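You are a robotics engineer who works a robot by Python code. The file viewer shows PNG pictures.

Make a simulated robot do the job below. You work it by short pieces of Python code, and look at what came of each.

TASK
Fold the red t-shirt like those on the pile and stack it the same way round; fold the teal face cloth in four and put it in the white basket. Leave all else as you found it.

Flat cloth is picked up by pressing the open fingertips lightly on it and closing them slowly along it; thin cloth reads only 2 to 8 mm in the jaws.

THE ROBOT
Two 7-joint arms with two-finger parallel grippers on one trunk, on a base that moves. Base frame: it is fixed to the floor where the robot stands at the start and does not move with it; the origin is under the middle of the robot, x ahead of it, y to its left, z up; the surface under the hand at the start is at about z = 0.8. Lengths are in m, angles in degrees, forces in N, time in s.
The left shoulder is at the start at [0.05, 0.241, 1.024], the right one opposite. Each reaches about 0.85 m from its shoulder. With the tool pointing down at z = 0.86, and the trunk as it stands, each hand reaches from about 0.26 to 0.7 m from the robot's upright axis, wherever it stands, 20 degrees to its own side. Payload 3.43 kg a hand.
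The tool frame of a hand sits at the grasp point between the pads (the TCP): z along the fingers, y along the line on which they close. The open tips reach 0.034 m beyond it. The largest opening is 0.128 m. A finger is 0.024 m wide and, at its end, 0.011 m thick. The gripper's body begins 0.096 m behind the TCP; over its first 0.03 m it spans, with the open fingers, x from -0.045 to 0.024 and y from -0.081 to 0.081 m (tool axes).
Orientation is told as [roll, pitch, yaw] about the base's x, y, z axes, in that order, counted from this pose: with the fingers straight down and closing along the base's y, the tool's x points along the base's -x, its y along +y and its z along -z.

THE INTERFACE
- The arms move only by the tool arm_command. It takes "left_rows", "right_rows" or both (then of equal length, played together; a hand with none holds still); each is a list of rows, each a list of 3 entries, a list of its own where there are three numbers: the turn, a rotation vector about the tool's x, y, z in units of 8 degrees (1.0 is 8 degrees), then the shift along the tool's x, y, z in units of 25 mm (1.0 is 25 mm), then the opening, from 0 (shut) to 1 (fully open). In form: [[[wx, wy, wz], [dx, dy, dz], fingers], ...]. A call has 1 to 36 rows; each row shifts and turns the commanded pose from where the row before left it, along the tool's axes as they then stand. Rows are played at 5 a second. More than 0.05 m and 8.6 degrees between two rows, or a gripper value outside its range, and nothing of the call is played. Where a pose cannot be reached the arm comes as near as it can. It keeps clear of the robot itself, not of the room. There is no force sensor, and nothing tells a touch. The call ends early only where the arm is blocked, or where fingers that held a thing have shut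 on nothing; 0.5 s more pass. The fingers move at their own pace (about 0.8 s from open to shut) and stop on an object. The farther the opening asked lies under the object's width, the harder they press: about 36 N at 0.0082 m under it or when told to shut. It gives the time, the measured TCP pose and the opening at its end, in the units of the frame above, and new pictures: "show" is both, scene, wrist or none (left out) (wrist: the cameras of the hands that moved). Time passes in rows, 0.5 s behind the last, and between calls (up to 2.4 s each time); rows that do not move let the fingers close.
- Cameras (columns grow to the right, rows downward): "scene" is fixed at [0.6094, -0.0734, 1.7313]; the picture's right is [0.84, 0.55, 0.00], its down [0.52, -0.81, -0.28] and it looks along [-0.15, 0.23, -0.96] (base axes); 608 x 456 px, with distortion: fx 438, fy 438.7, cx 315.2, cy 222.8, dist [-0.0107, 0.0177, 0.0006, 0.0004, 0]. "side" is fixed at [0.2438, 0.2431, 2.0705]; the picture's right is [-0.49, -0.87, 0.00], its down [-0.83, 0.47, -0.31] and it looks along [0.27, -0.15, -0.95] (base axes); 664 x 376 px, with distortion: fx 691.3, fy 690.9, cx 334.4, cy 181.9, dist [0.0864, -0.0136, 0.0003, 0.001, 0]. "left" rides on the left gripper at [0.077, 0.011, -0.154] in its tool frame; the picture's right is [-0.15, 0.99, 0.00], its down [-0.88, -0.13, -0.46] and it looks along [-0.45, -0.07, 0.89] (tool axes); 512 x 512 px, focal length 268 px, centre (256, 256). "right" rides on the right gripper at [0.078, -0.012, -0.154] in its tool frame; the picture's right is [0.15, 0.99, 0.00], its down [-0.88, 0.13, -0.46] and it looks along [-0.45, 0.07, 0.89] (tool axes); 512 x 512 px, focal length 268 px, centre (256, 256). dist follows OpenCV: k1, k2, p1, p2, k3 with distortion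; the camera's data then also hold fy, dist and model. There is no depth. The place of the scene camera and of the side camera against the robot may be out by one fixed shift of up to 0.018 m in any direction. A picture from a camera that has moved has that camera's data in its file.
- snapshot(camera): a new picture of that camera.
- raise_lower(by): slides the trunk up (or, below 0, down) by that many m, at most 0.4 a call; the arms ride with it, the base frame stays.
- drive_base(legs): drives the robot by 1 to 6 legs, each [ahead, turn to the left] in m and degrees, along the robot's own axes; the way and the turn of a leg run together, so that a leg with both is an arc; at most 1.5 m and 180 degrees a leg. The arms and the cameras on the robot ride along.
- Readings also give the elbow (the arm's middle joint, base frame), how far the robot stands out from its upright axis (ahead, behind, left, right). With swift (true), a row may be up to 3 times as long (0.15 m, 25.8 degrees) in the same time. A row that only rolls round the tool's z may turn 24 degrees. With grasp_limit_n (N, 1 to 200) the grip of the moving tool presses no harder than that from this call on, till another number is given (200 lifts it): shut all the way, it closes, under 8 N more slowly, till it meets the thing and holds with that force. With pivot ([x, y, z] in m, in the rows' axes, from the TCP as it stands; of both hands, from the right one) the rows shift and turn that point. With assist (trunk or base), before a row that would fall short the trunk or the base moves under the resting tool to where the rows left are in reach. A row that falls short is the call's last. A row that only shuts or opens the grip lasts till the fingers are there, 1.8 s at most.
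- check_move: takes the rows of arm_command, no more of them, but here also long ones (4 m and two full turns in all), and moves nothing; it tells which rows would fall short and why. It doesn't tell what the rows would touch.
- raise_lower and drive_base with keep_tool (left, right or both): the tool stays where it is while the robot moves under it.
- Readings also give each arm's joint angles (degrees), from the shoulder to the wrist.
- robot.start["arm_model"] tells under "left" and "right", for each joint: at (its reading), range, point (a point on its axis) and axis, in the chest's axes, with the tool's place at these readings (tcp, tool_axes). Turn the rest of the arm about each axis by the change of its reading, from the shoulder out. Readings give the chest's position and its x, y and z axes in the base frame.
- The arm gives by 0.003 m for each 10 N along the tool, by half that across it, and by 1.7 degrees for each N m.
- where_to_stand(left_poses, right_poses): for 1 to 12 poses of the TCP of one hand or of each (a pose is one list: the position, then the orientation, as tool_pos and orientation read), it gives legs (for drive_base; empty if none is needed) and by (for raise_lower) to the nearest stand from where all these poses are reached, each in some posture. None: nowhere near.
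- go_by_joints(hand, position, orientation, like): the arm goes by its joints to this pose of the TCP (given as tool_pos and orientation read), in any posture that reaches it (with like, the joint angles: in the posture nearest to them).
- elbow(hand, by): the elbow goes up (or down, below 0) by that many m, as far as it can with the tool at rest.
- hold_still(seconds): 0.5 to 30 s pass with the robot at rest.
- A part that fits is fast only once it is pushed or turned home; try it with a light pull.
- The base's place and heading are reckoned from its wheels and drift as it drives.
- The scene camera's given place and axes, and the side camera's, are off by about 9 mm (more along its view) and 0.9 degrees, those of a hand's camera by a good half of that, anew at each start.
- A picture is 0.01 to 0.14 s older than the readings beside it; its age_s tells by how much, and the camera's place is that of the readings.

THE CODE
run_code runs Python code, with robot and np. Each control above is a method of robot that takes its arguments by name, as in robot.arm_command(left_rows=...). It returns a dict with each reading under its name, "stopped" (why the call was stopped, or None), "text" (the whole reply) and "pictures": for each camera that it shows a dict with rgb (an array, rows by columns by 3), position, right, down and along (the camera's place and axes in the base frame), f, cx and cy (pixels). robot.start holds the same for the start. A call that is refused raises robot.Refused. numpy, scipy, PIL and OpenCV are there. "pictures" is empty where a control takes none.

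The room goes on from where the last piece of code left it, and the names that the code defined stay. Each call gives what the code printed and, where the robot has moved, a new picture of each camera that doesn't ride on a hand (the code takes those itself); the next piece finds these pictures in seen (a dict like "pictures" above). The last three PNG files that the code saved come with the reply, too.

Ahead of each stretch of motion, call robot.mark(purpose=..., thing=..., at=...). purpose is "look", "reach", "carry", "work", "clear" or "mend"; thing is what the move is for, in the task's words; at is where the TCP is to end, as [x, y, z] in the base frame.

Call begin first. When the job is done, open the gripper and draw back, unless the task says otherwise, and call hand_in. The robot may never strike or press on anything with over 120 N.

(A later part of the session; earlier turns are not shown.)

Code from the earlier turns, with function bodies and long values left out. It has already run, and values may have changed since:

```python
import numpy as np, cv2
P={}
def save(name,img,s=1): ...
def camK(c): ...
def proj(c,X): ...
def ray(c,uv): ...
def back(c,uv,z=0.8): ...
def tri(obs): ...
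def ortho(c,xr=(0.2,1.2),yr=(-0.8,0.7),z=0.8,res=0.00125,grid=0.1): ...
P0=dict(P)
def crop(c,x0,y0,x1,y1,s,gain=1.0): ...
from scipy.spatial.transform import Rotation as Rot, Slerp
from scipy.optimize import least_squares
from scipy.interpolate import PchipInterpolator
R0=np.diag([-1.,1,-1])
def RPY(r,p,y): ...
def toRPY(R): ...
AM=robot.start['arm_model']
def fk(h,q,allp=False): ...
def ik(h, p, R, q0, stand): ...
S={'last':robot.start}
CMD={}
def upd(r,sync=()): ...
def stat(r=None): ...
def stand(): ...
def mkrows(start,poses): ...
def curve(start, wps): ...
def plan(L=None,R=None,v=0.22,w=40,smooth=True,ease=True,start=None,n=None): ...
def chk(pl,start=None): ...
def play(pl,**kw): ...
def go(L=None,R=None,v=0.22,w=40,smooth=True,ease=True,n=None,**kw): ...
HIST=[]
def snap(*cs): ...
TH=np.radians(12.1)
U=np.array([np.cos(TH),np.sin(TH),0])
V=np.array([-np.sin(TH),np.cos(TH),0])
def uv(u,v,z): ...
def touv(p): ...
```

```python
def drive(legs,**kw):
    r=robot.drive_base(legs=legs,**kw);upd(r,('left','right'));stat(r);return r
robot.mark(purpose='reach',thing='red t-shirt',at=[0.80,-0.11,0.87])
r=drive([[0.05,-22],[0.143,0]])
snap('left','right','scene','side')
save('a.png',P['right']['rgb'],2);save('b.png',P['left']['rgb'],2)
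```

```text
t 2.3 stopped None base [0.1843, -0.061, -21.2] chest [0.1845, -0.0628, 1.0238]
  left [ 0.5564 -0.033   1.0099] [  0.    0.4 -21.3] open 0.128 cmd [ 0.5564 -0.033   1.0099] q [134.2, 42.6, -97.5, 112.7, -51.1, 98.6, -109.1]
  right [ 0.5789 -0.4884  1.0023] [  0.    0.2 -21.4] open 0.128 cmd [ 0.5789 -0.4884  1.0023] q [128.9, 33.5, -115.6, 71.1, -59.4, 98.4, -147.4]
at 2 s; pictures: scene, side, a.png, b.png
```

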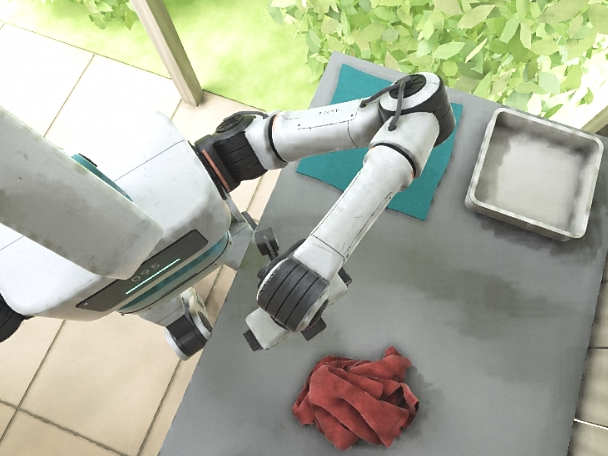

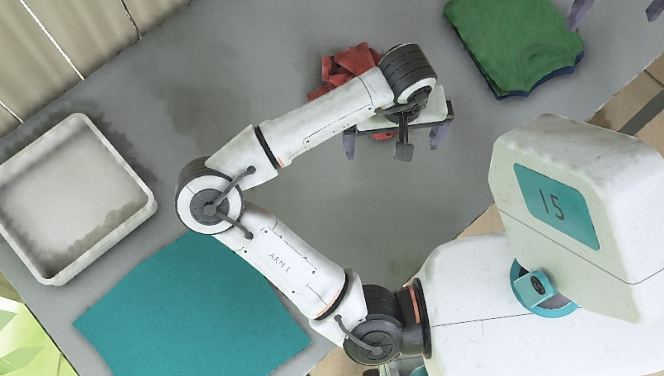

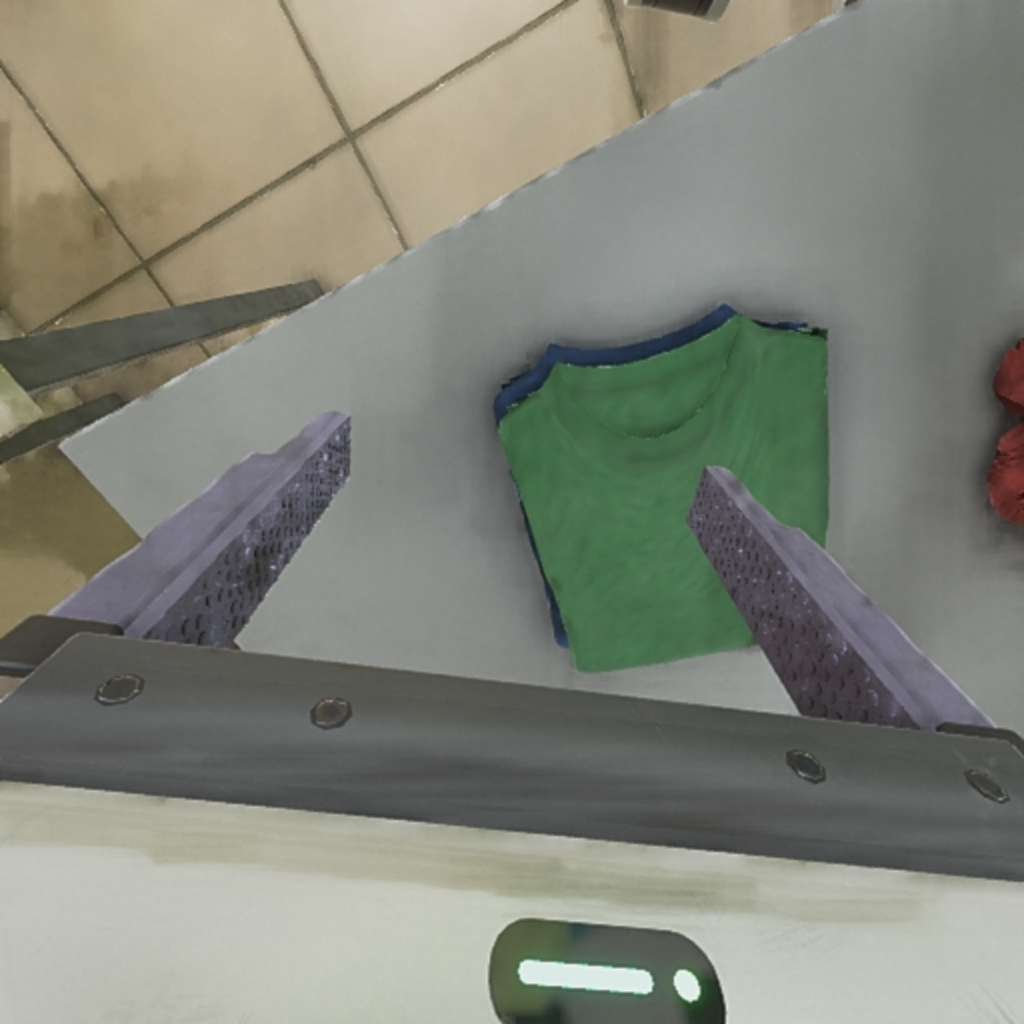

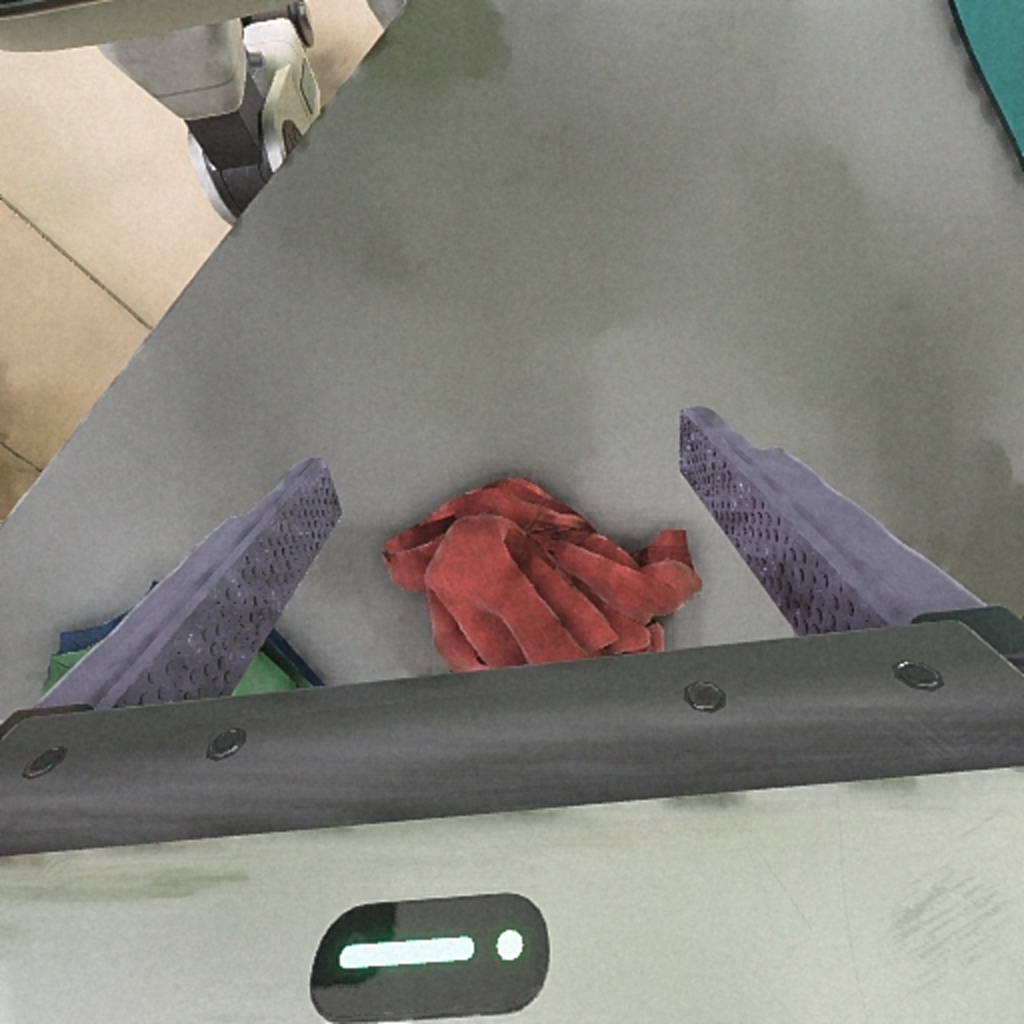

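```python
P1=dict(P)
print('green collar R',tri([(P0['right'],(30+272/5,170+177/5)),(P1['right'],(557/2,364/2))]))
print('blue collar R',tri([(P0['right'],(30+315/5,170+120/5)),(P1['right'],(550/2,345/2))]))
print('green shoulder R',tri([(P0['right'],(30+112/5,170+258/5)),(P1['right'],(499/2,427/2))]))
print('green shoulder L',tri([(P0['right'],(30+870/5,170+340/5)),(P1['right'],(824/2,337/2))]))
a=ortho(P1['right'],(0.5,0.9),(-0.6,-0.22),0.83,0.0005,0.05)
b=ortho(P1['side'],(0.5,0.9),(-0.6,-0.22),0.83,0.0005,0.05)
save('a.png',np.hstack([a,b]))
save('b.png',crop(P1['side'],430,0,600,110,7,1.5))
save('c.png',crop(P1['right'],230,140,430,345,5,1.5))
```

```text
green collar R (array([ 0.57112154, -0.4599056 ,  0.83474554]), [0.001200984340487737, 0.0012009843404877578])
blue collar R (array([ 0.56355551, -0.46124156,  0.81052173]), [0.0015678328596816656, 0.0015678328596818952])
green shoulder R (array([ 0.59957432, -0.50245145,  0.83588197]), [0.002279097299645753, 0.0022790972996458133])
green shoulder L (array([ 0.58933383, -0.31003234,  0.84173527]), [0.0004523234651812404, 0.0004523234651813398])
at 2 s; pictures: a.png, b.png, c.png
```

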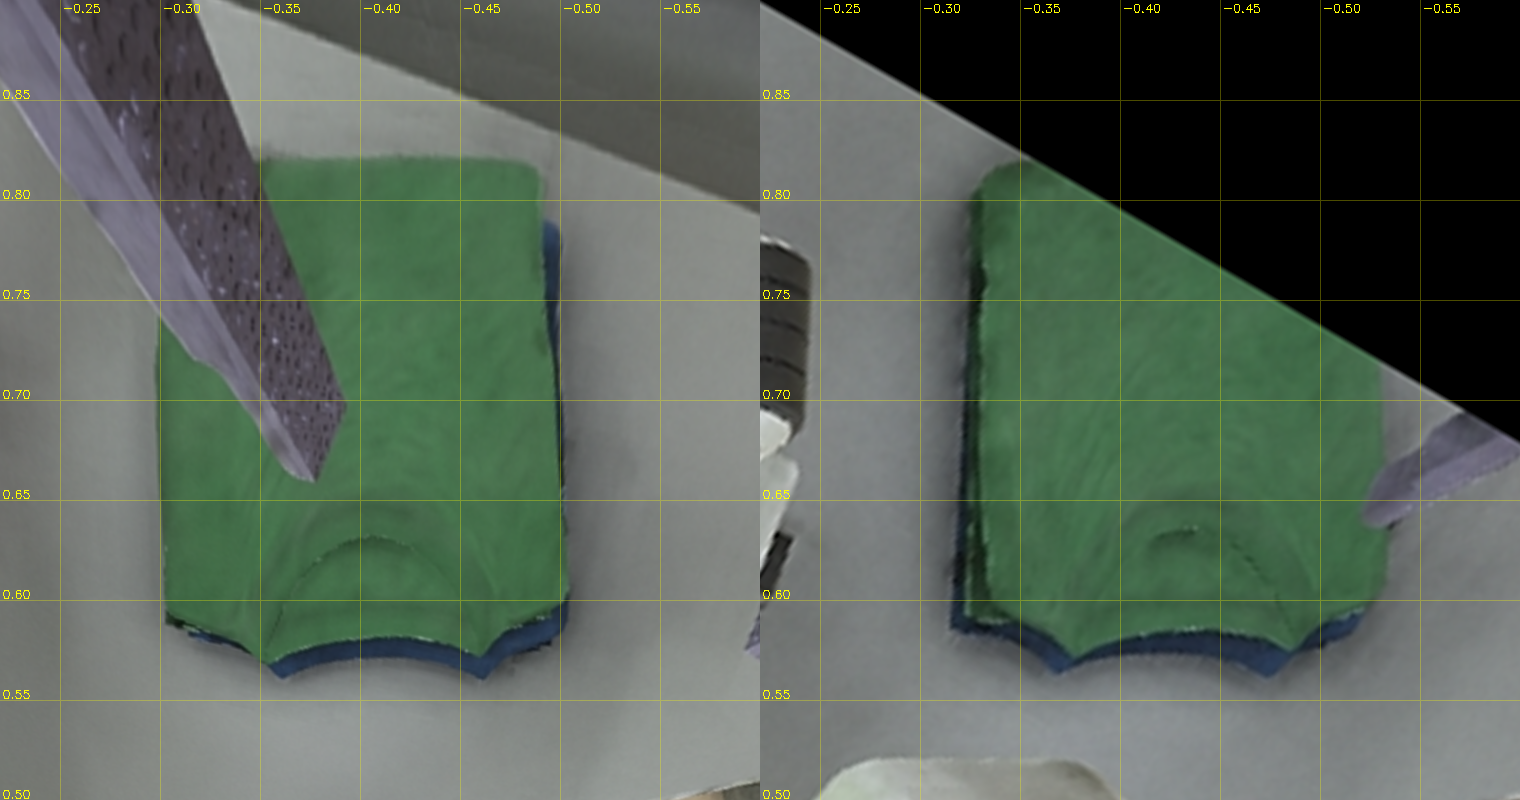

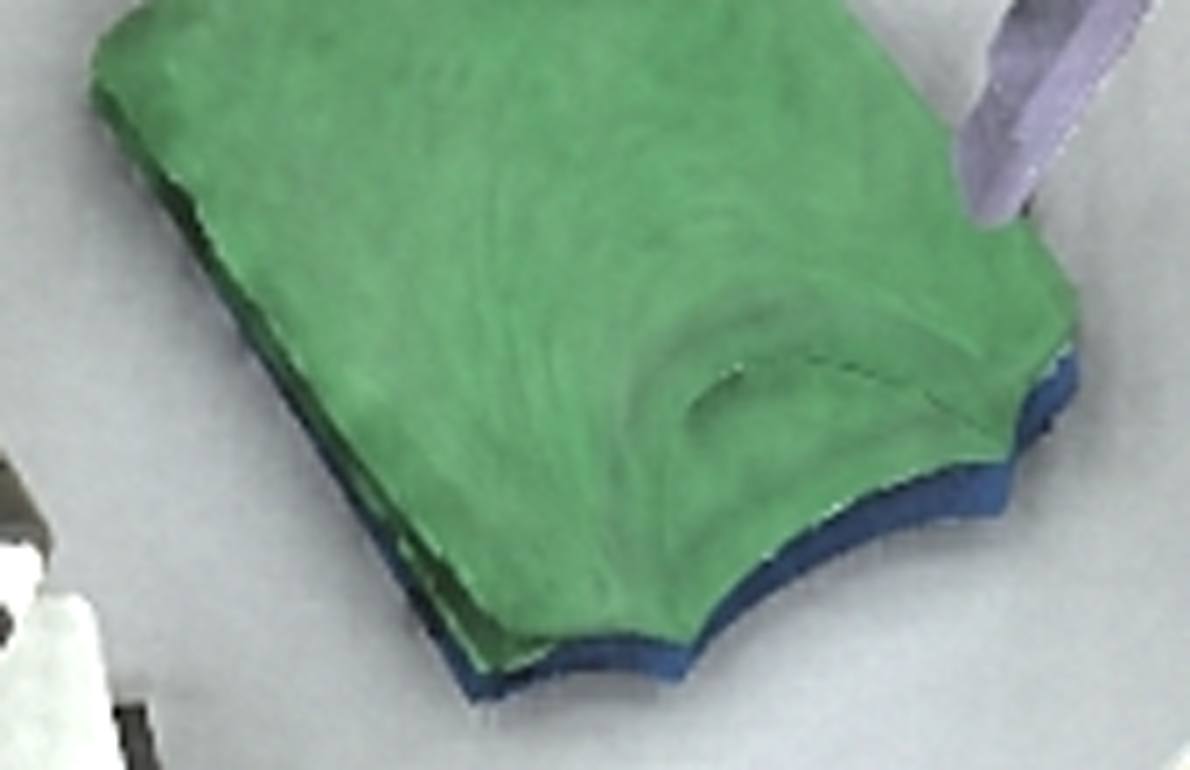

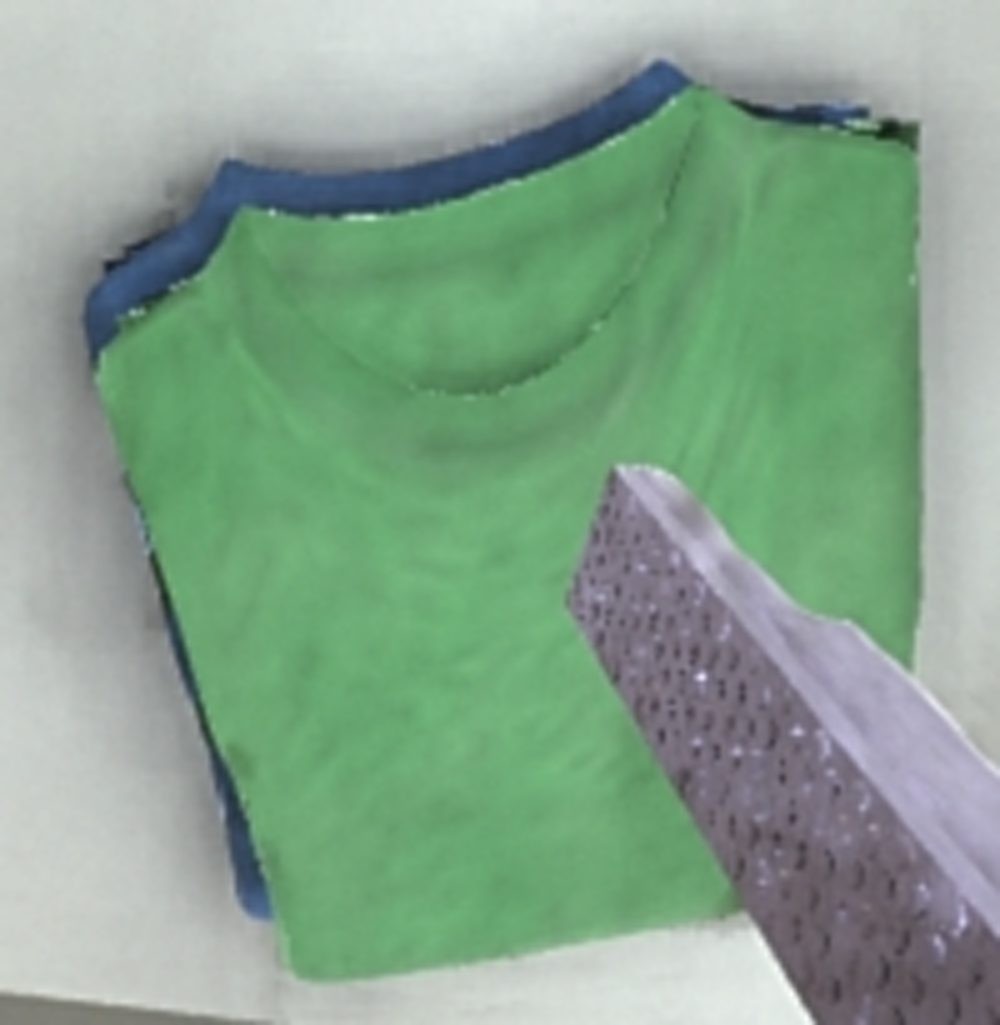

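```python
r=drive([[0.0,33.0]])
snap('left','right','scene','side')
save('a.png',P['right']['rgb'],2);save('b.png',P['left']['rgb'],2)
```

```text
t 4.5 stopped None base [0.1811, -0.0602, 11.5] chest [0.1828, -0.0622, 1.0238]
  left [0.4799 0.1634 1.0106] [ 0.1  0.1 11.3] open 0.128 cmd [0.4799 0.1634 1.0106] q [134.2, 42.6, -97.5, 112.8, -51.2, 98.5, -109.0]
  right [ 0.7439 -0.208   1.0037] [ 0.  -0.1 11.3] open 0.128 cmd [ 0.7439 -0.208   1.0037] q [128.9, 33.7, -115.5, 71.5, -59.6, 98.4, -147.2]
at 4 s; pictures: scene, side, a.png, b.png
```

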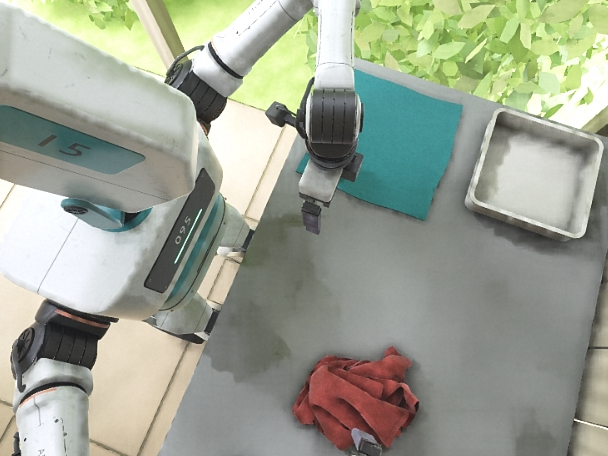

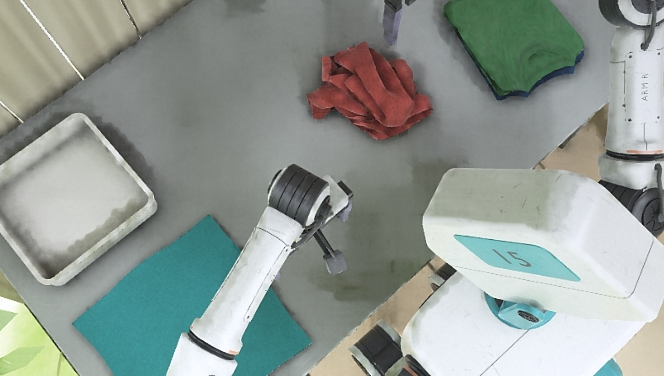

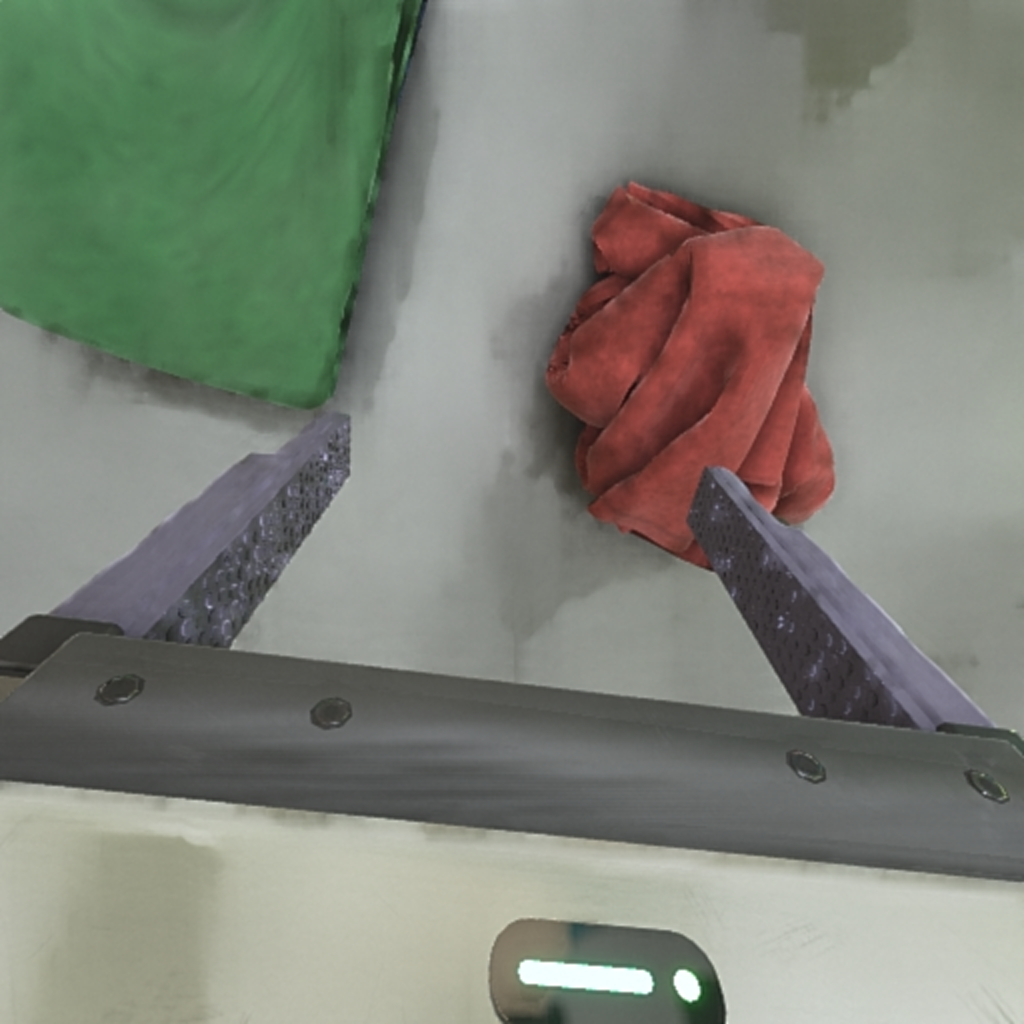

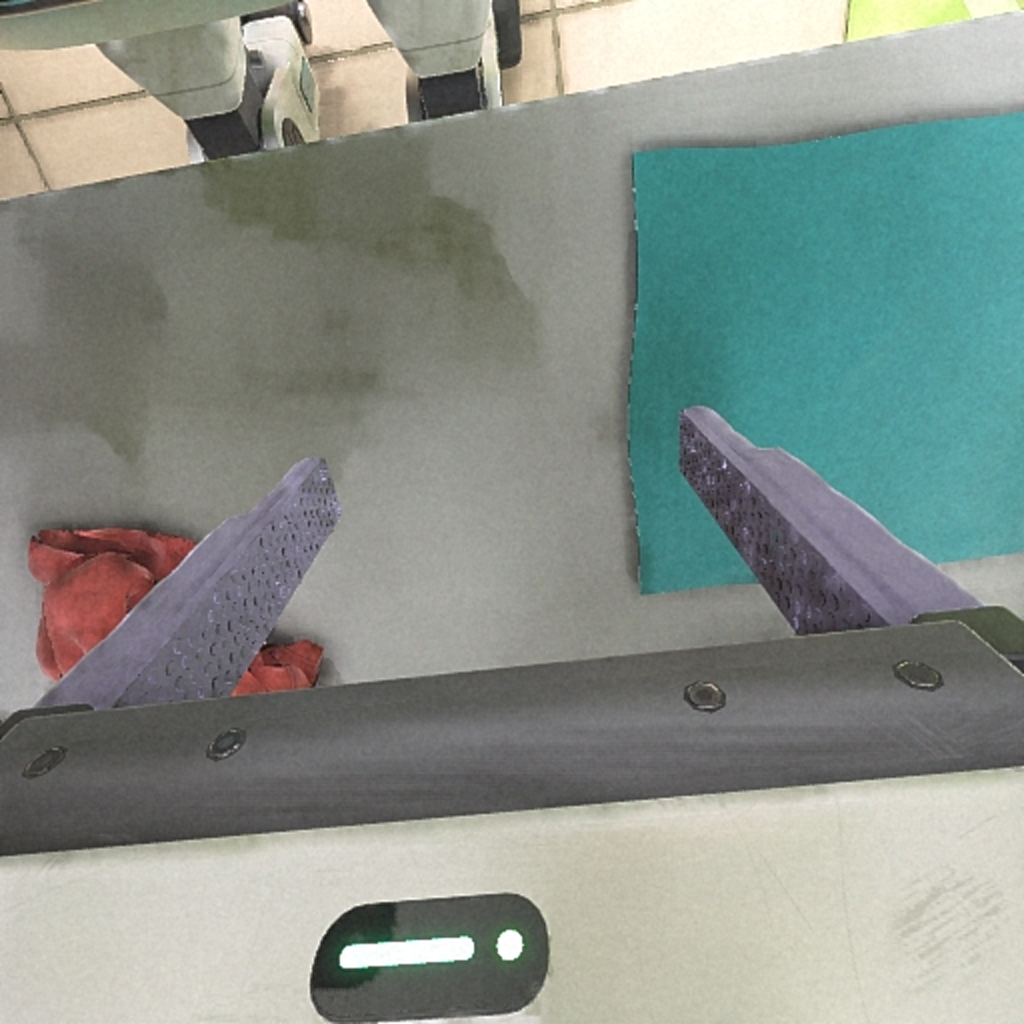

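```python
P2=dict(P);r2=S['last']
def toolpt(r,h,x): return np.array(r[h+'_tool_pos'])+RPY(*r[h+'_orientation'])@np.array(x,float)
for h in ('left','right'):
    for y in (-.064,.064):
        print(h,y,[np.round(proj(P2[h],toolpt(r2,h,(x,y,.034)))*2,0) for x in (.012,-.012)])
def drawtips(c,r,im):
    for h in ('left','right'):
        o=r[h+'_opening']/2
        for s in (-1,1):
            pts=[toolpt(r,h,(x,s*(o+t),.034)) for x,t in ((.012,0),(-.012,0),(-.012,.011),(.012,.011))]
            cv2.polylines(im,[np.int32((proj(c,np.array(pts))+.5)*6)],True,(255,255,0),1)
    return im
ims=[]
r1=[x[2] for x in HIST if x[1] is P1['side']][0]
for c,r,box in ((P0['scene'],robot.start,(200,100,300,200)),(P0['scene'],robot.start,(170,350,270,450)),(P2['scene'],r2,(275,150,375,250))):
    im=drawtips(c,r,cv2.resize(c['rgb'],None,fx=6,fy=6,interpolation=cv2.INTER_CUBIC));ims.append(im[box[1]*6:box[3]*6,box[0]*6:box[2]*6])
save('a.png',np.hstack(ims));ims=[]
for c,r,box in ((P0['side'],robot.start,(465,50,565,150)),(P1['side'],r1,(340,80,440,180)),(P2['side'],r2,(350,0,450,100))):
    im=drawtips(c,r,cv2.resize(c['rgb'],None,fx=6,fy=6,interpolation=cv2.INTER_CUBIC));ims.append(im[box[1]*6:box[3]*6,box[0]*6:box[2]*6])
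save('b.png',np.hstack(ims))
save('c.png',crop(P2['right'],260,80,430,300,5,1.3))
```

```text
left -0.064 [array([340., 461.]), array([358., 517.])]
left 0.064 [array([684., 413.]), array([684., 474.])]
right -0.064 [array([341., 417.]), array([341., 477.])]
right 0.064 [array([684., 465.]), array([666., 521.])]
at 4 s; pictures: a.png, b.png, c.png
```

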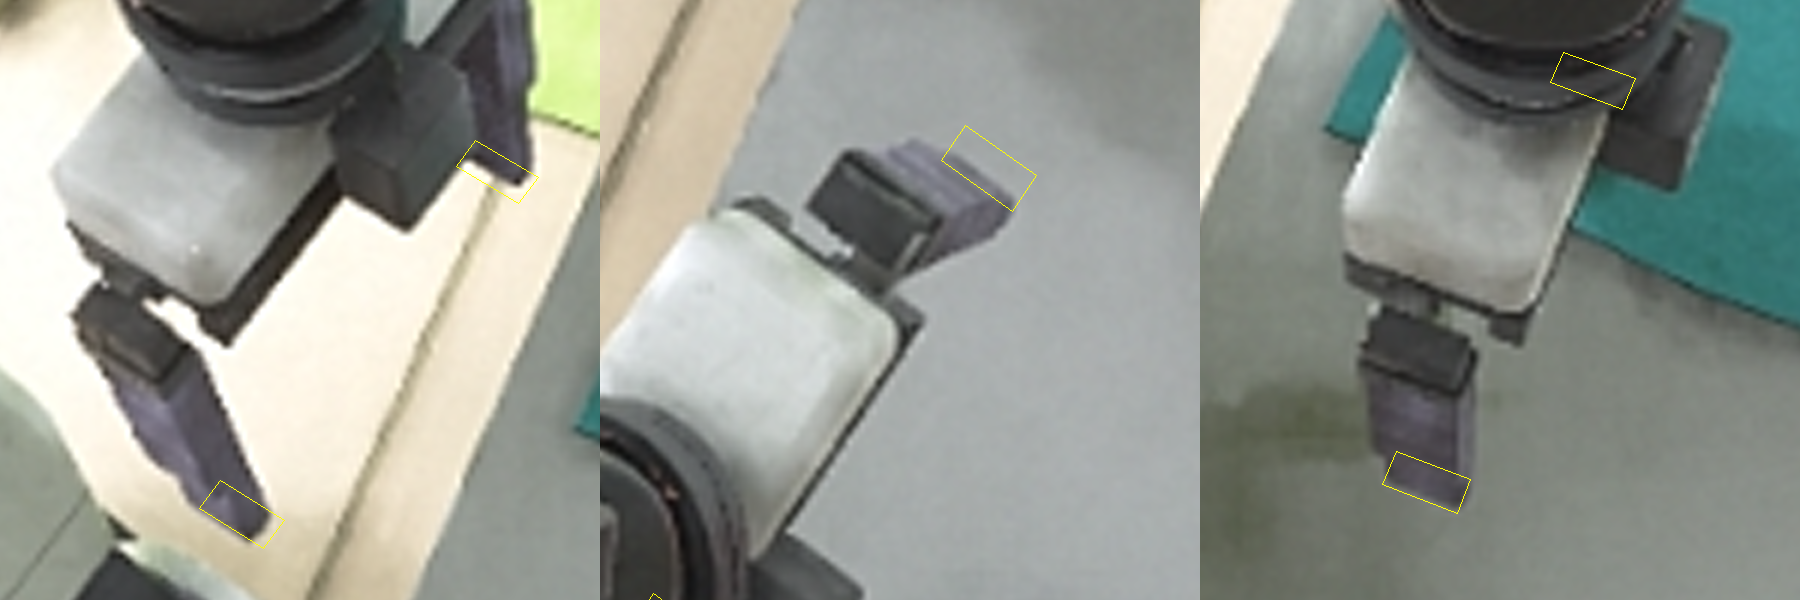

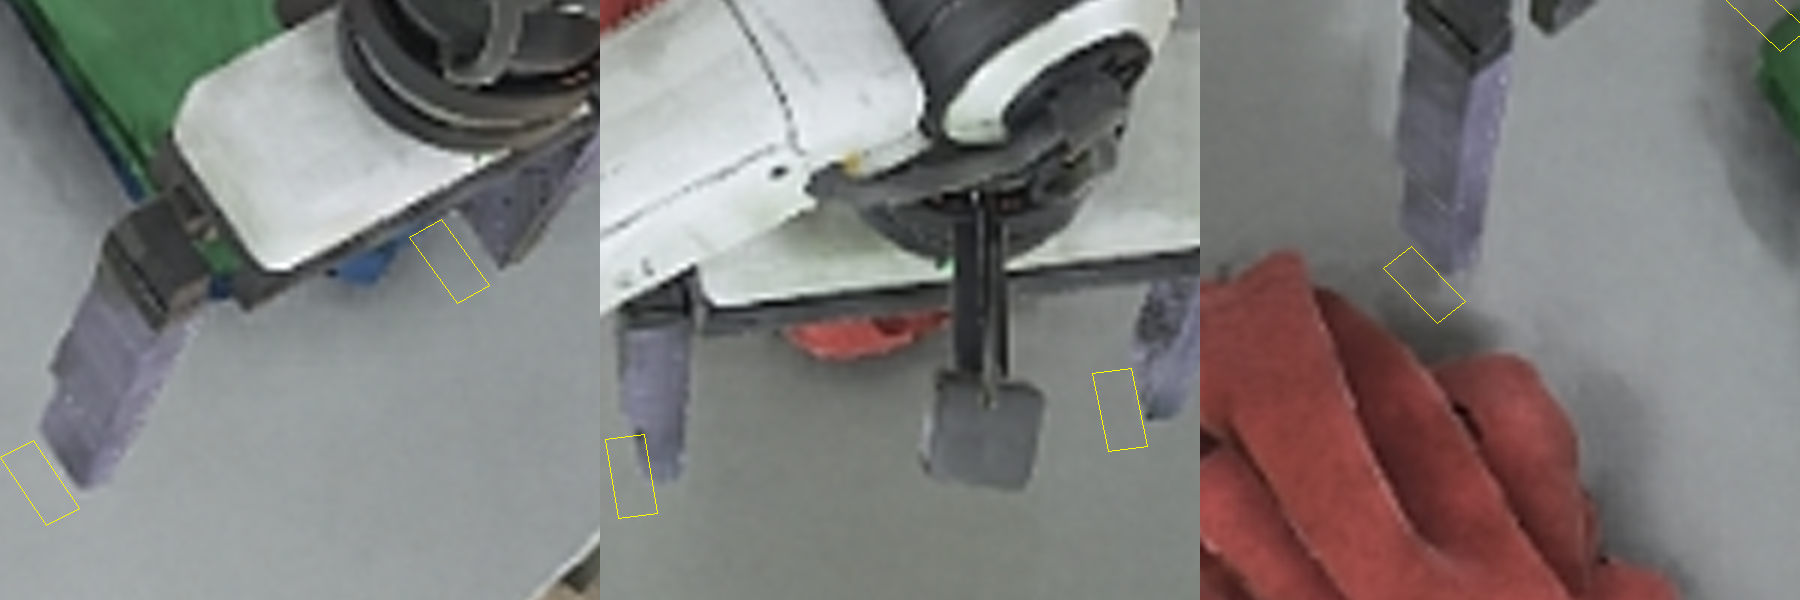

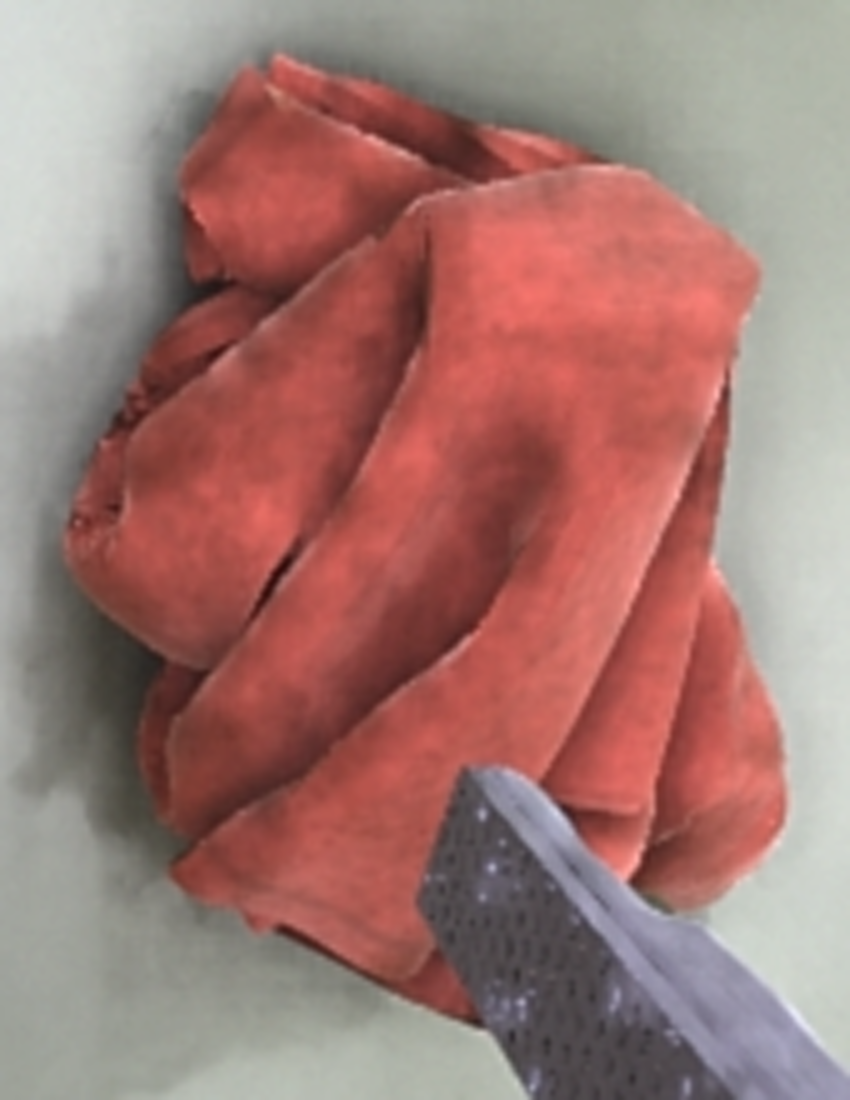

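```python
CORR={c:np.zeros(6) for c in ('scene','side','left','right')}
def fix(name,c,x=None,b=None,bp=None):
    x=CORR[name] if x is None else x
    K,d,R,p=camK(c);o=dict(c)
    p=p+R.T@x[:3];R=Rot.from_rotvec(x[3:]).as_matrix()@R
    if b is not None:
        Rz=Rot.from_euler('z',b[2]).as_matrix();c0=np.array([bp[0],bp[1],0])
        p=Rz@(p-c0)+c0+[b[0],b[1],0];R=R@Rz.T
    o.update(position=p,right=R[0],down=R[1],along=R[2]);return o
PS=[P0,P1,P2];RS=[robot.start,r1,r2]
OBS={
'T1':[('scene',0,(297,171.5)),('left',0,(305,193)),('left',2,(316.5,76.5)),('side',0,(311,344))],
'T2':[('scene',0,(425,220)),('side',0,(209,214.5)),('left',2,(320.5,297))],
'T3':[('scene',0,(463,105)),('side',0,(72.5,324))],
'gR':[('right',0,(84.4,205.4)),('right',1,(278.5,182)),('side',0,(574.3,65.7))],
'gL':[('right',1,(370,157.6)),('side',0,(528.6,91.7))],
'bR':[('right',0,(93,194)),('right',1,(275.5,172)),('side',0,(573.3,73.3))],
'bL':[('right',1,(362,152)),('side',0,(527.1,97.4))],
'Ra':[('side',0,(432.5,109.5)),('scene',0,(292.5,409.7)),('left',1,(192.5,276)),('right',2,(315,90.8))],
'Rb':[('side',0,(365.8,42)),('scene',0,(387.5,447.5)),('right',2,(294,254.8))],
'Rc':[('side',0,(313.3,119.2)),('scene',0,(392.5,345.8)),('left',1,(342.5,265))],
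'Rd':[('side',0,(307.2,95)),('scene',0,(411.7,363.3)),('left',1,(351,291.5))],
'Re':[('side',0,(290+268/6,20+225/6)),('scene',0,(280+772/6,330+490/6)),('right',2,(260+415/5,80+975/5))],
'F1':[('scene',0,(193.5,330)),('right',0,((1379-768)/1.5,0))],
}
del OBS['F1']
# fingertip centres (tool frame) seen by the fixed cameras
TIP=[('scene',0,'left',-1,(200+232/6,100+511/6)),('scene',0,'right',1,(170+375/6,350+180/6)),('scene',2,'left',-1,(275+226/6,150+482/6)),
('side',0,'right',1,(465+72/6,50+450/6)),('side',0,'right',-1,(465+487/6,50+228/6)),('side',1,'left',1,(340+58/6,80+445/6)),('side',1,'left',-1,(340+555/6,80+380/6)),('side',2,'right',1,(350+238/6,235/6))]
HT=[('left',(.012,-.064,.034),(324/2,459/2)),('left',(-.012,-.064,.034),(341/2,513/2)),('left',(.012,.064,.034),(680/2,411/2)),('left',(-.012,.064,.034),(680/2,468/2)),
('right',(.012,-.064,.034),(349/2,417/2)),('right',(-.012,-.064,.034),(349/2,473/2)),('right',(.012,.064,.034),(706/2,468/2)),('right',(-.012,.064,.034),(687/2,520/2))]
names=list(OBS);X0=np.array([tri([(PS[k][c],u) for c,k,u in OBS[n]])[0] for n in names]);CN=list(CORR)
def res(x):
    C={c:x[6*i:6*i+6] for i,c in enumerate(CN)};B=[x[24:27],x[27:30],np.zeros(3)];X=x[30:].reshape(-1,3);out=[]
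    def cam(c,k): return fix(c,PS[k][c],C[c],*( (B[k],RS[k]['robot x, y, heading']) if c in('left','right') else (None,None)))
    for n,Xi in zip(names,X):
        for c,k,u in OBS[n]: out+=list((proj(cam(c,k),Xi)-u)/(1.0 if n[0]!='R' else 1.5))
    for c,k,h,s,u in TIP:
        p=toolpt(RS[k],h,(0,s*.0695,.034));bp=np.r_[RS[k]['robot x, y, heading'][:2],0]
        p=Rot.from_euler('z',B[k][2]).apply(p-bp)+bp+[B[k][0],B[k][1],0]
        out+=list((proj(cam(c,k),p)-u)/1.5)
    for h,t,u in HT: out+=list((proj(cam(h,2),toolpt(r2,h,t))-u)/2.5)
    for c in CN:
        s=(0.012,0.012) if c in('scene','side') else (0.004,0.007)
        out+=list(C[c][:3]/s[0])+list(C[c][3:]/s[1])
    for b in B[:2]: out+=list(b/[.004,.004,.008])
    out+=[(X[0,2]-X[1,2])/.002,(X[0,2]-X[2,2])/.002]
    return np.array(out)
s=least_squares(res,np.r_[np.zeros(30),X0.ravel()],loss='soft_l1',x_scale=0.01)
print(np.sqrt(np.mean(s.fun**2)))
for i,c in enumerate(CN): CORR[c]=s.x[6*i:6*i+6].copy();print(c,np.round(CORR[c],4))
print(np.round(s.x[24:30],4))
for n,Xi in zip(names,s.x[30:].reshape(-1,3)): print(n,np.round(Xi,4),np.round(touv(Xi),3))
def snap(*cs):
    for c in cs:
        raw=robot.snapshot(camera=c)['pictures'][c]
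        P[c]=fix(c,raw);HIST.append((c,raw,S['last']))
P={c:fix(c,P2[c]) for c in P2}
```

```text
0.4647275145980094
scene [ 0.005   0.0007  0.0152 -0.001   0.0086 -0.0045]
side [ 0.0042 -0.0007  0.0185  0.0065  0.0064 -0.    ]
left [ 0.0032  0.0006  0.0038  0.0027 -0.0018 -0.001 ]
right [-0.004  -0.0003  0.0059 -0.0002  0.0068 -0.0013]
[-0.0014  0.0008 -0.0044 -0.0013 -0.0026 -0.0065]
T1 [0.3593 0.2291 0.8026] [0.399 0.149 0.803]
T2 [0.6583 0.2823 0.803 ] [0.703 0.138 0.803]
T3 [0.5967 0.578  0.8029] [0.705 0.44  0.803]
gR [ 0.5703 -0.471   0.8252] [ 0.459 -0.58   0.825]
gL [ 0.5672 -0.3639  0.8261] [ 0.478 -0.475  0.826]
bR [ 0.5622 -0.4717  0.8026] [ 0.451 -0.579  0.803]
bL [ 0.5633 -0.3652  0.8044] [ 0.474 -0.475  0.804]
Ra [ 0.6277 -0.188   0.8126] [ 0.574 -0.315  0.813]
Rb [ 0.8051 -0.1417  0.8454] [ 0.757 -0.307  0.845]
Rc [0.7312 0.0185 0.8009] [ 0.719 -0.135  0.801]
Rd [0.7774 0.0096 0.811 ] [ 0.762 -0.154  0.811]
Re [ 0.8072 -0.0705  0.8496] [ 0.775 -0.238  0.85 ]
at 4 s; pictures: none, as the robot has not moved
```

```python
robot.mark(purpose='reach',thing='hem of the red t-shirt',at=[0.795,-0.11,0.865])
pl=plan(R=[((0.785,-0.115,0.935),RPY(0,-10,0),0.6)])
print(chk(pl))
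r=play(pl);stat()
snap('right')
save('a.png',P['right']['rgb'],2)
```

```text
every row is in reach
t 5.7 stopped None base [0.1811, -0.0602, 11.5] chest [0.1827, -0.0621, 1.0238]
  left [0.4798 0.1636 1.0106] [ 0.1  0.1 11.4] open 0.128 cmd [0.4799 0.1634 1.0106] q [134.2, 42.6, -97.5, 112.8, -51.2, 98.5, -109.0]
  right [ 0.785  -0.1146  0.9346] [ -0.2 -10.1  -0.1] open 0.0768 cmd [ 0.785 -0.115  0.935] q [121.5, 23.2, -116.7, 72.1, -66.9, 81.7, -126.4]
at 6 s; pictures: scene, side, a.png
```

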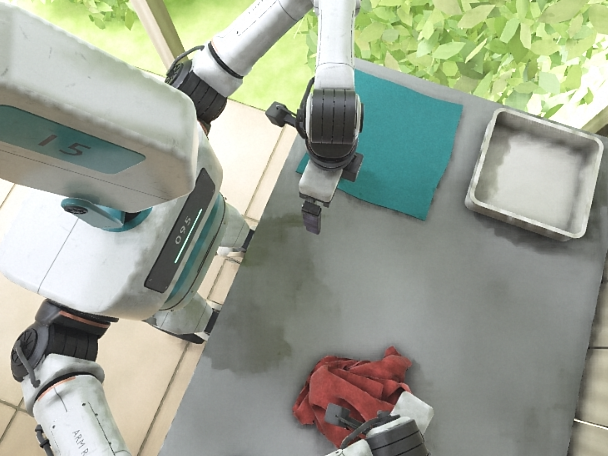

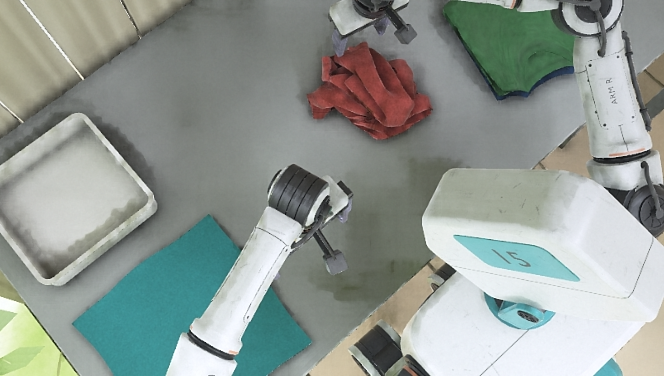

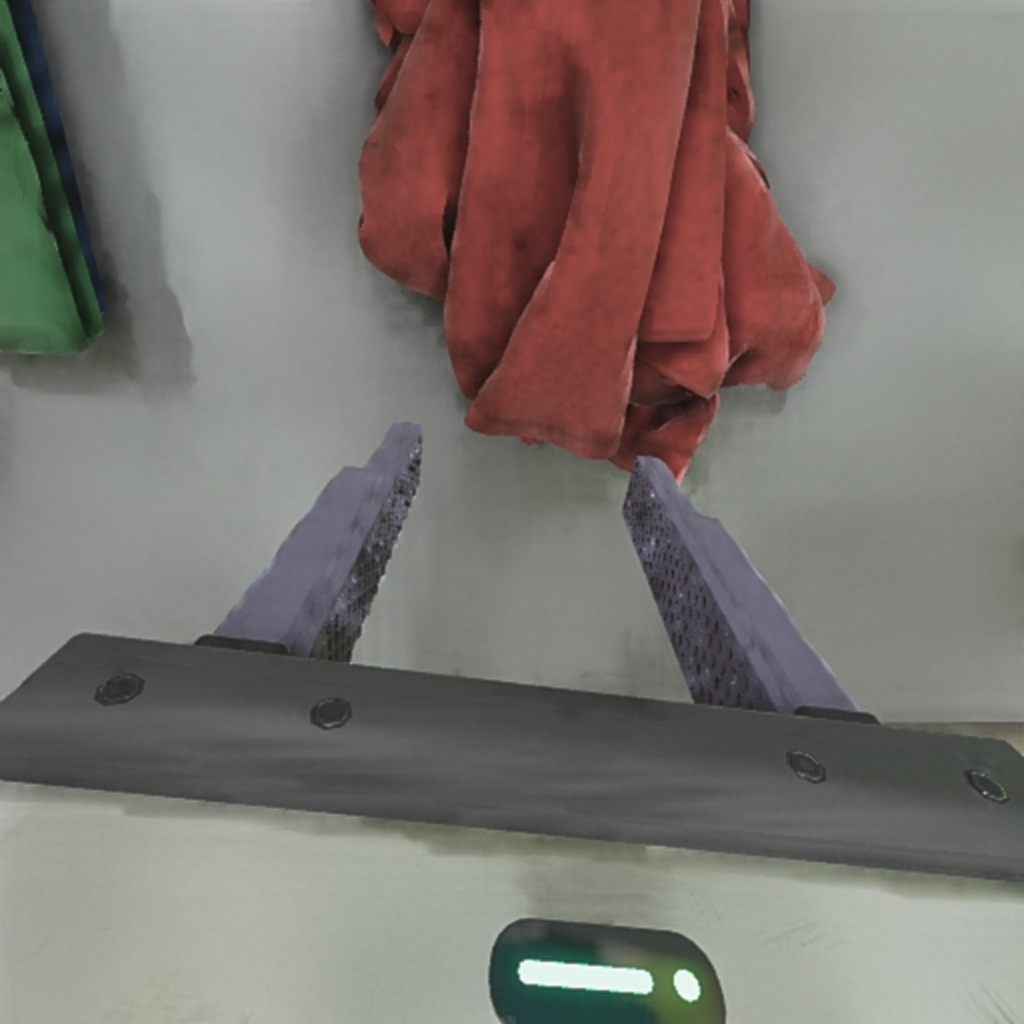

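```python
pr=fix('right',P2['right'])
Rb=tri([(P['right'],(465/2,424/2)),(pr,(294,254.8)),(fix('side',P0['side']),(365.8,42)),(fix('scene',P0['scene']),(387.5,447.5))])
Re=tri([(P['right'],(612/2,458/2)),(pr,(343,275)),(fix('side',P0['side']),(290+268/6,20+225/6)),(fix('scene',P0['scene']),(280+772/6,330+490/6))])
print(Rb,Re)
def tcp_for_tip(tip,R): return np.array(tip,float)-R[:,2]*0.034
Rg=RPY(0,-10,0)
g=tcp_for_tip((0.792,-0.114,0.829),Rg)
r=go(R=[(g+[-0.002,0,0.03],Rg,0.62),(g,Rg,0.62)],v=[0.15,0.08])
def grip(h,g,n=4,**kw):
    hs=[h] if isinstance(h,str) else h
    pl={k:[(CMD[k][0],CMD[k][1],CMD[k][2]+(g-CMD[k][2])*(i+1)/n) for i in range(n)] for k in hs}
    return play(pl,**kw)
robot.mark(purpose='work',thing='hem of the red t-shirt',at=list(g))
r=grip('right',0.0,4);stat()
snap('right')
save('a.png',P['right']['rgb'],2)
```

```text
(array([ 0.80554264, -0.14180147,  0.84512616]), [0.00018878466600476813, 0.001405321745652844, 0.0013729837441207571, 0.0015369594534861493]) (array([ 0.80746758, -0.07090275,  0.85016468]), [0.002356603318174986, 0.0003665373710302622, 0.00226836813725308, 0.0004490641398238769])
t 23.3 stopped None base [0.1811, -0.0602, 11.5] chest [0.1828, -0.0621, 1.0245]
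  left [0.4798 0.1637 1.0106] [ 0.   0.1 11.4] open 0.128 cmd [0.4799 0.1634 1.0106] q [134.1, 42.7, -97.5, 112.9, -51.3, 98.4, -109.0]
  right [ 0.7858 -0.1131  0.8621] [  0.  -10.1  -0.1] open 0.008 cmd [ 0.7861 -0.114   0.8625] q [116.2, 24.1, -120.0, 77.0, -70.9, 73.2, -122.7]
at 23 s; pictures: scene, side, a.png
```

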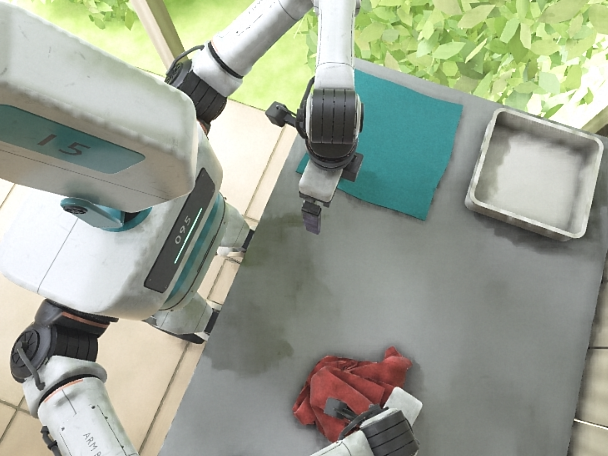

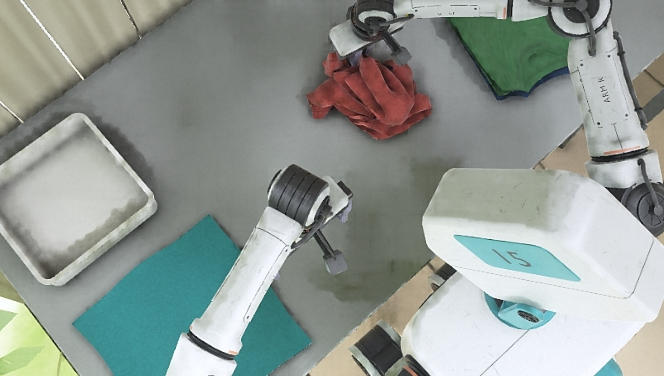

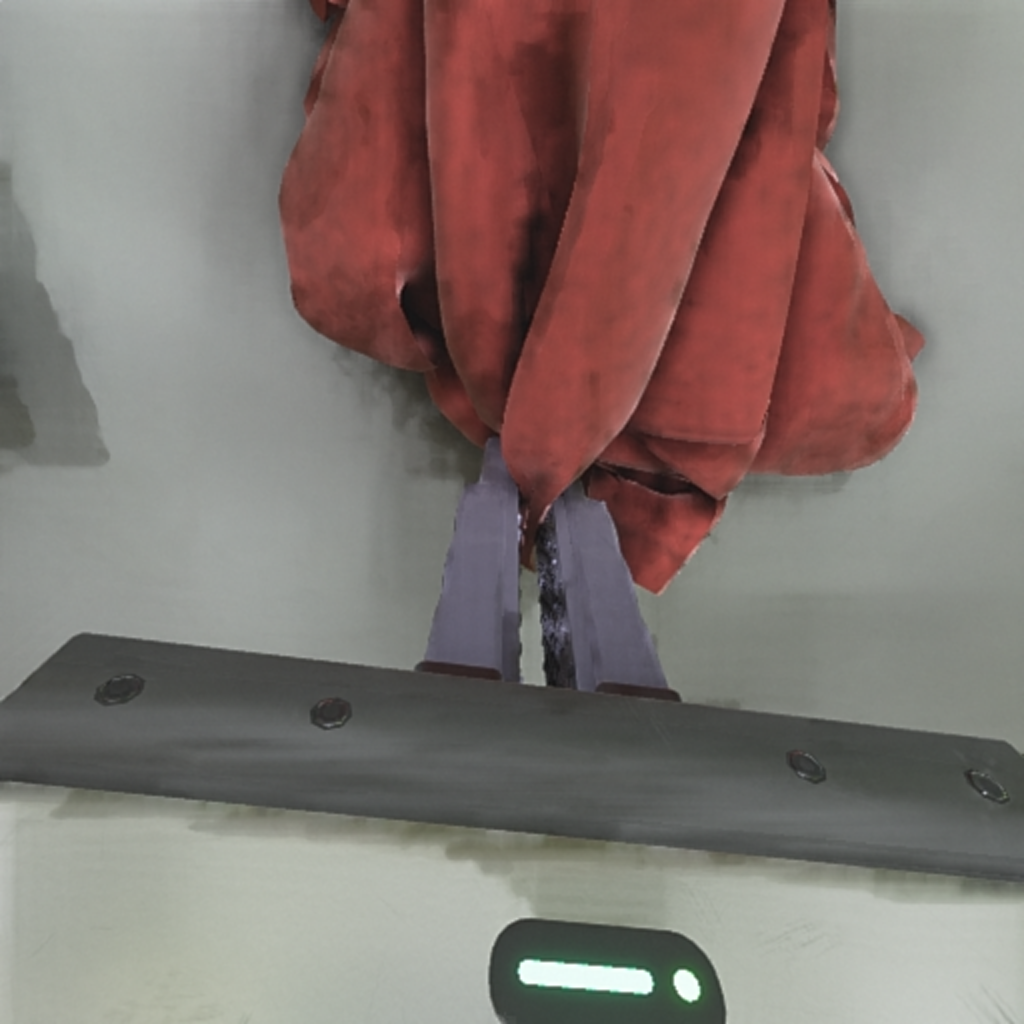

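```python
def simq(pl,st=None,verbose=True,q0=None):
    st=st or stand();out={}
    for h,ps in pl.items():
        q=np.array((q0 or {}).get(h,S['last'][h+'_joint angles']),float);worst=0;Q=[]
        for p,R,g in ps:
            q,e,a=ik(h,p,R,q,st);worst=max(worst,e);Q.append(q)
        out[h]=np.array(Q)
        if verbose: print(h,'end q',np.round(q),'worst mm',round(worst,1))
    return out
pl=plan(R=[((0.75,-0.11,1.05),RPY(0,-30,5)),((0.70,-0.09,1.42),RPY(0,-80,25))],
        L=[((0.53,0.2,1.04),RPY(0,-25,-10)),((0.60,0.17,1.08),RPY(0,-70,-60))],v=0.24)
print(len(pl['left']));simq(pl);print(chk(pl))
```

```text
14
left end q [  58.   34.   -5.  121.  -90.   92. -170.] worst mm 27.5
right end q [ 158.   32.  -99.   79.  -87.   64. -137.] worst mm 0.0
left hand would fall short: row 12, 13, 14 (row 12: joint 7 at its end (1 is at the shoulder); short by 0.01 m and 7.0 degrees; another posture of the arm reaches the last pose; with assist the robot looks for a place from which the rows are in reach)
at 23 s; pictures: scene, side
```

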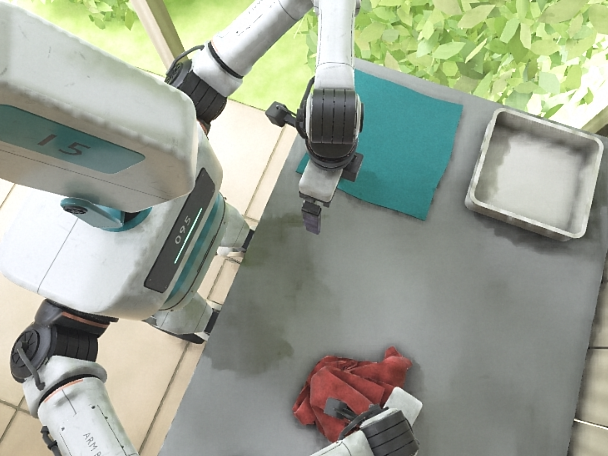

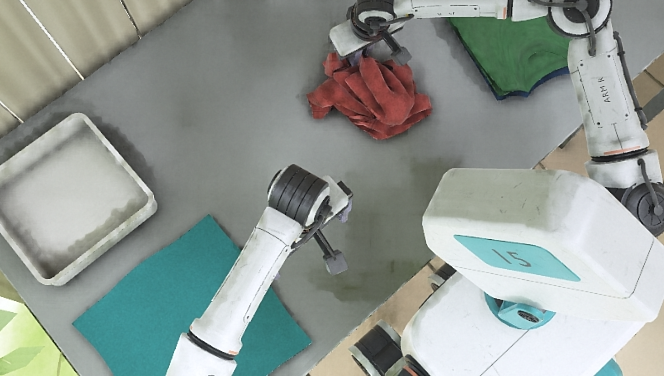

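```python
pl=plan(R=[((0.75,-0.11,1.05),RPY(0,-30,5)),((0.70,-0.09,1.42),RPY(0,-80,25))],
        L=[((0.53,0.16,1.04),RPY(-28,0,14)),((0.60,0.13,1.09),RPY(-80,0,18))],v=0.22)
simq(pl);t=chk(pl);print(t)
if 'every row' in t:
    robot.mark(purpose='work',thing='red t-shirt (lift to unfold)',at=[0.70,-0.09,1.42])
    r=play(pl);stat()
    snap('left','right','scene','side')
    save('a.png',np.rot90(P['left']['rgb'],1).copy(),2);save('b.png',np.rot90(P['right']['rgb'],2).copy(),1.5)
```

```text
left end q [ 100.   65.  -83.  106.  -20.   48. -150.] worst mm 0.0
right end q [ 158.   32.  -99.   79.  -87.   64. -137.] worst mm 0.0
every row is in reach
t 26.7 stopped None base [0.1811, -0.0602, 11.5] chest [0.1828, -0.0621, 1.0242]
  left [0.5996 0.1306 1.0904] [-79.8   0.   18. ] open 0.128 cmd [0.6  0.13 1.09] q [99.0, 66.0, -81.1, 106.6, -20.8, 48.2, -148.6]
  right [ 0.7003 -0.0896  1.4205] [ -0.7 -79.8  25.5] open 0.008 cmd [ 0.7  -0.09  1.42] q [154.0, 31.9, -92.0, 78.9, -91.8, 67.8, -136.9]
at 27 s; pictures: scene, side, a.png, b.png
```

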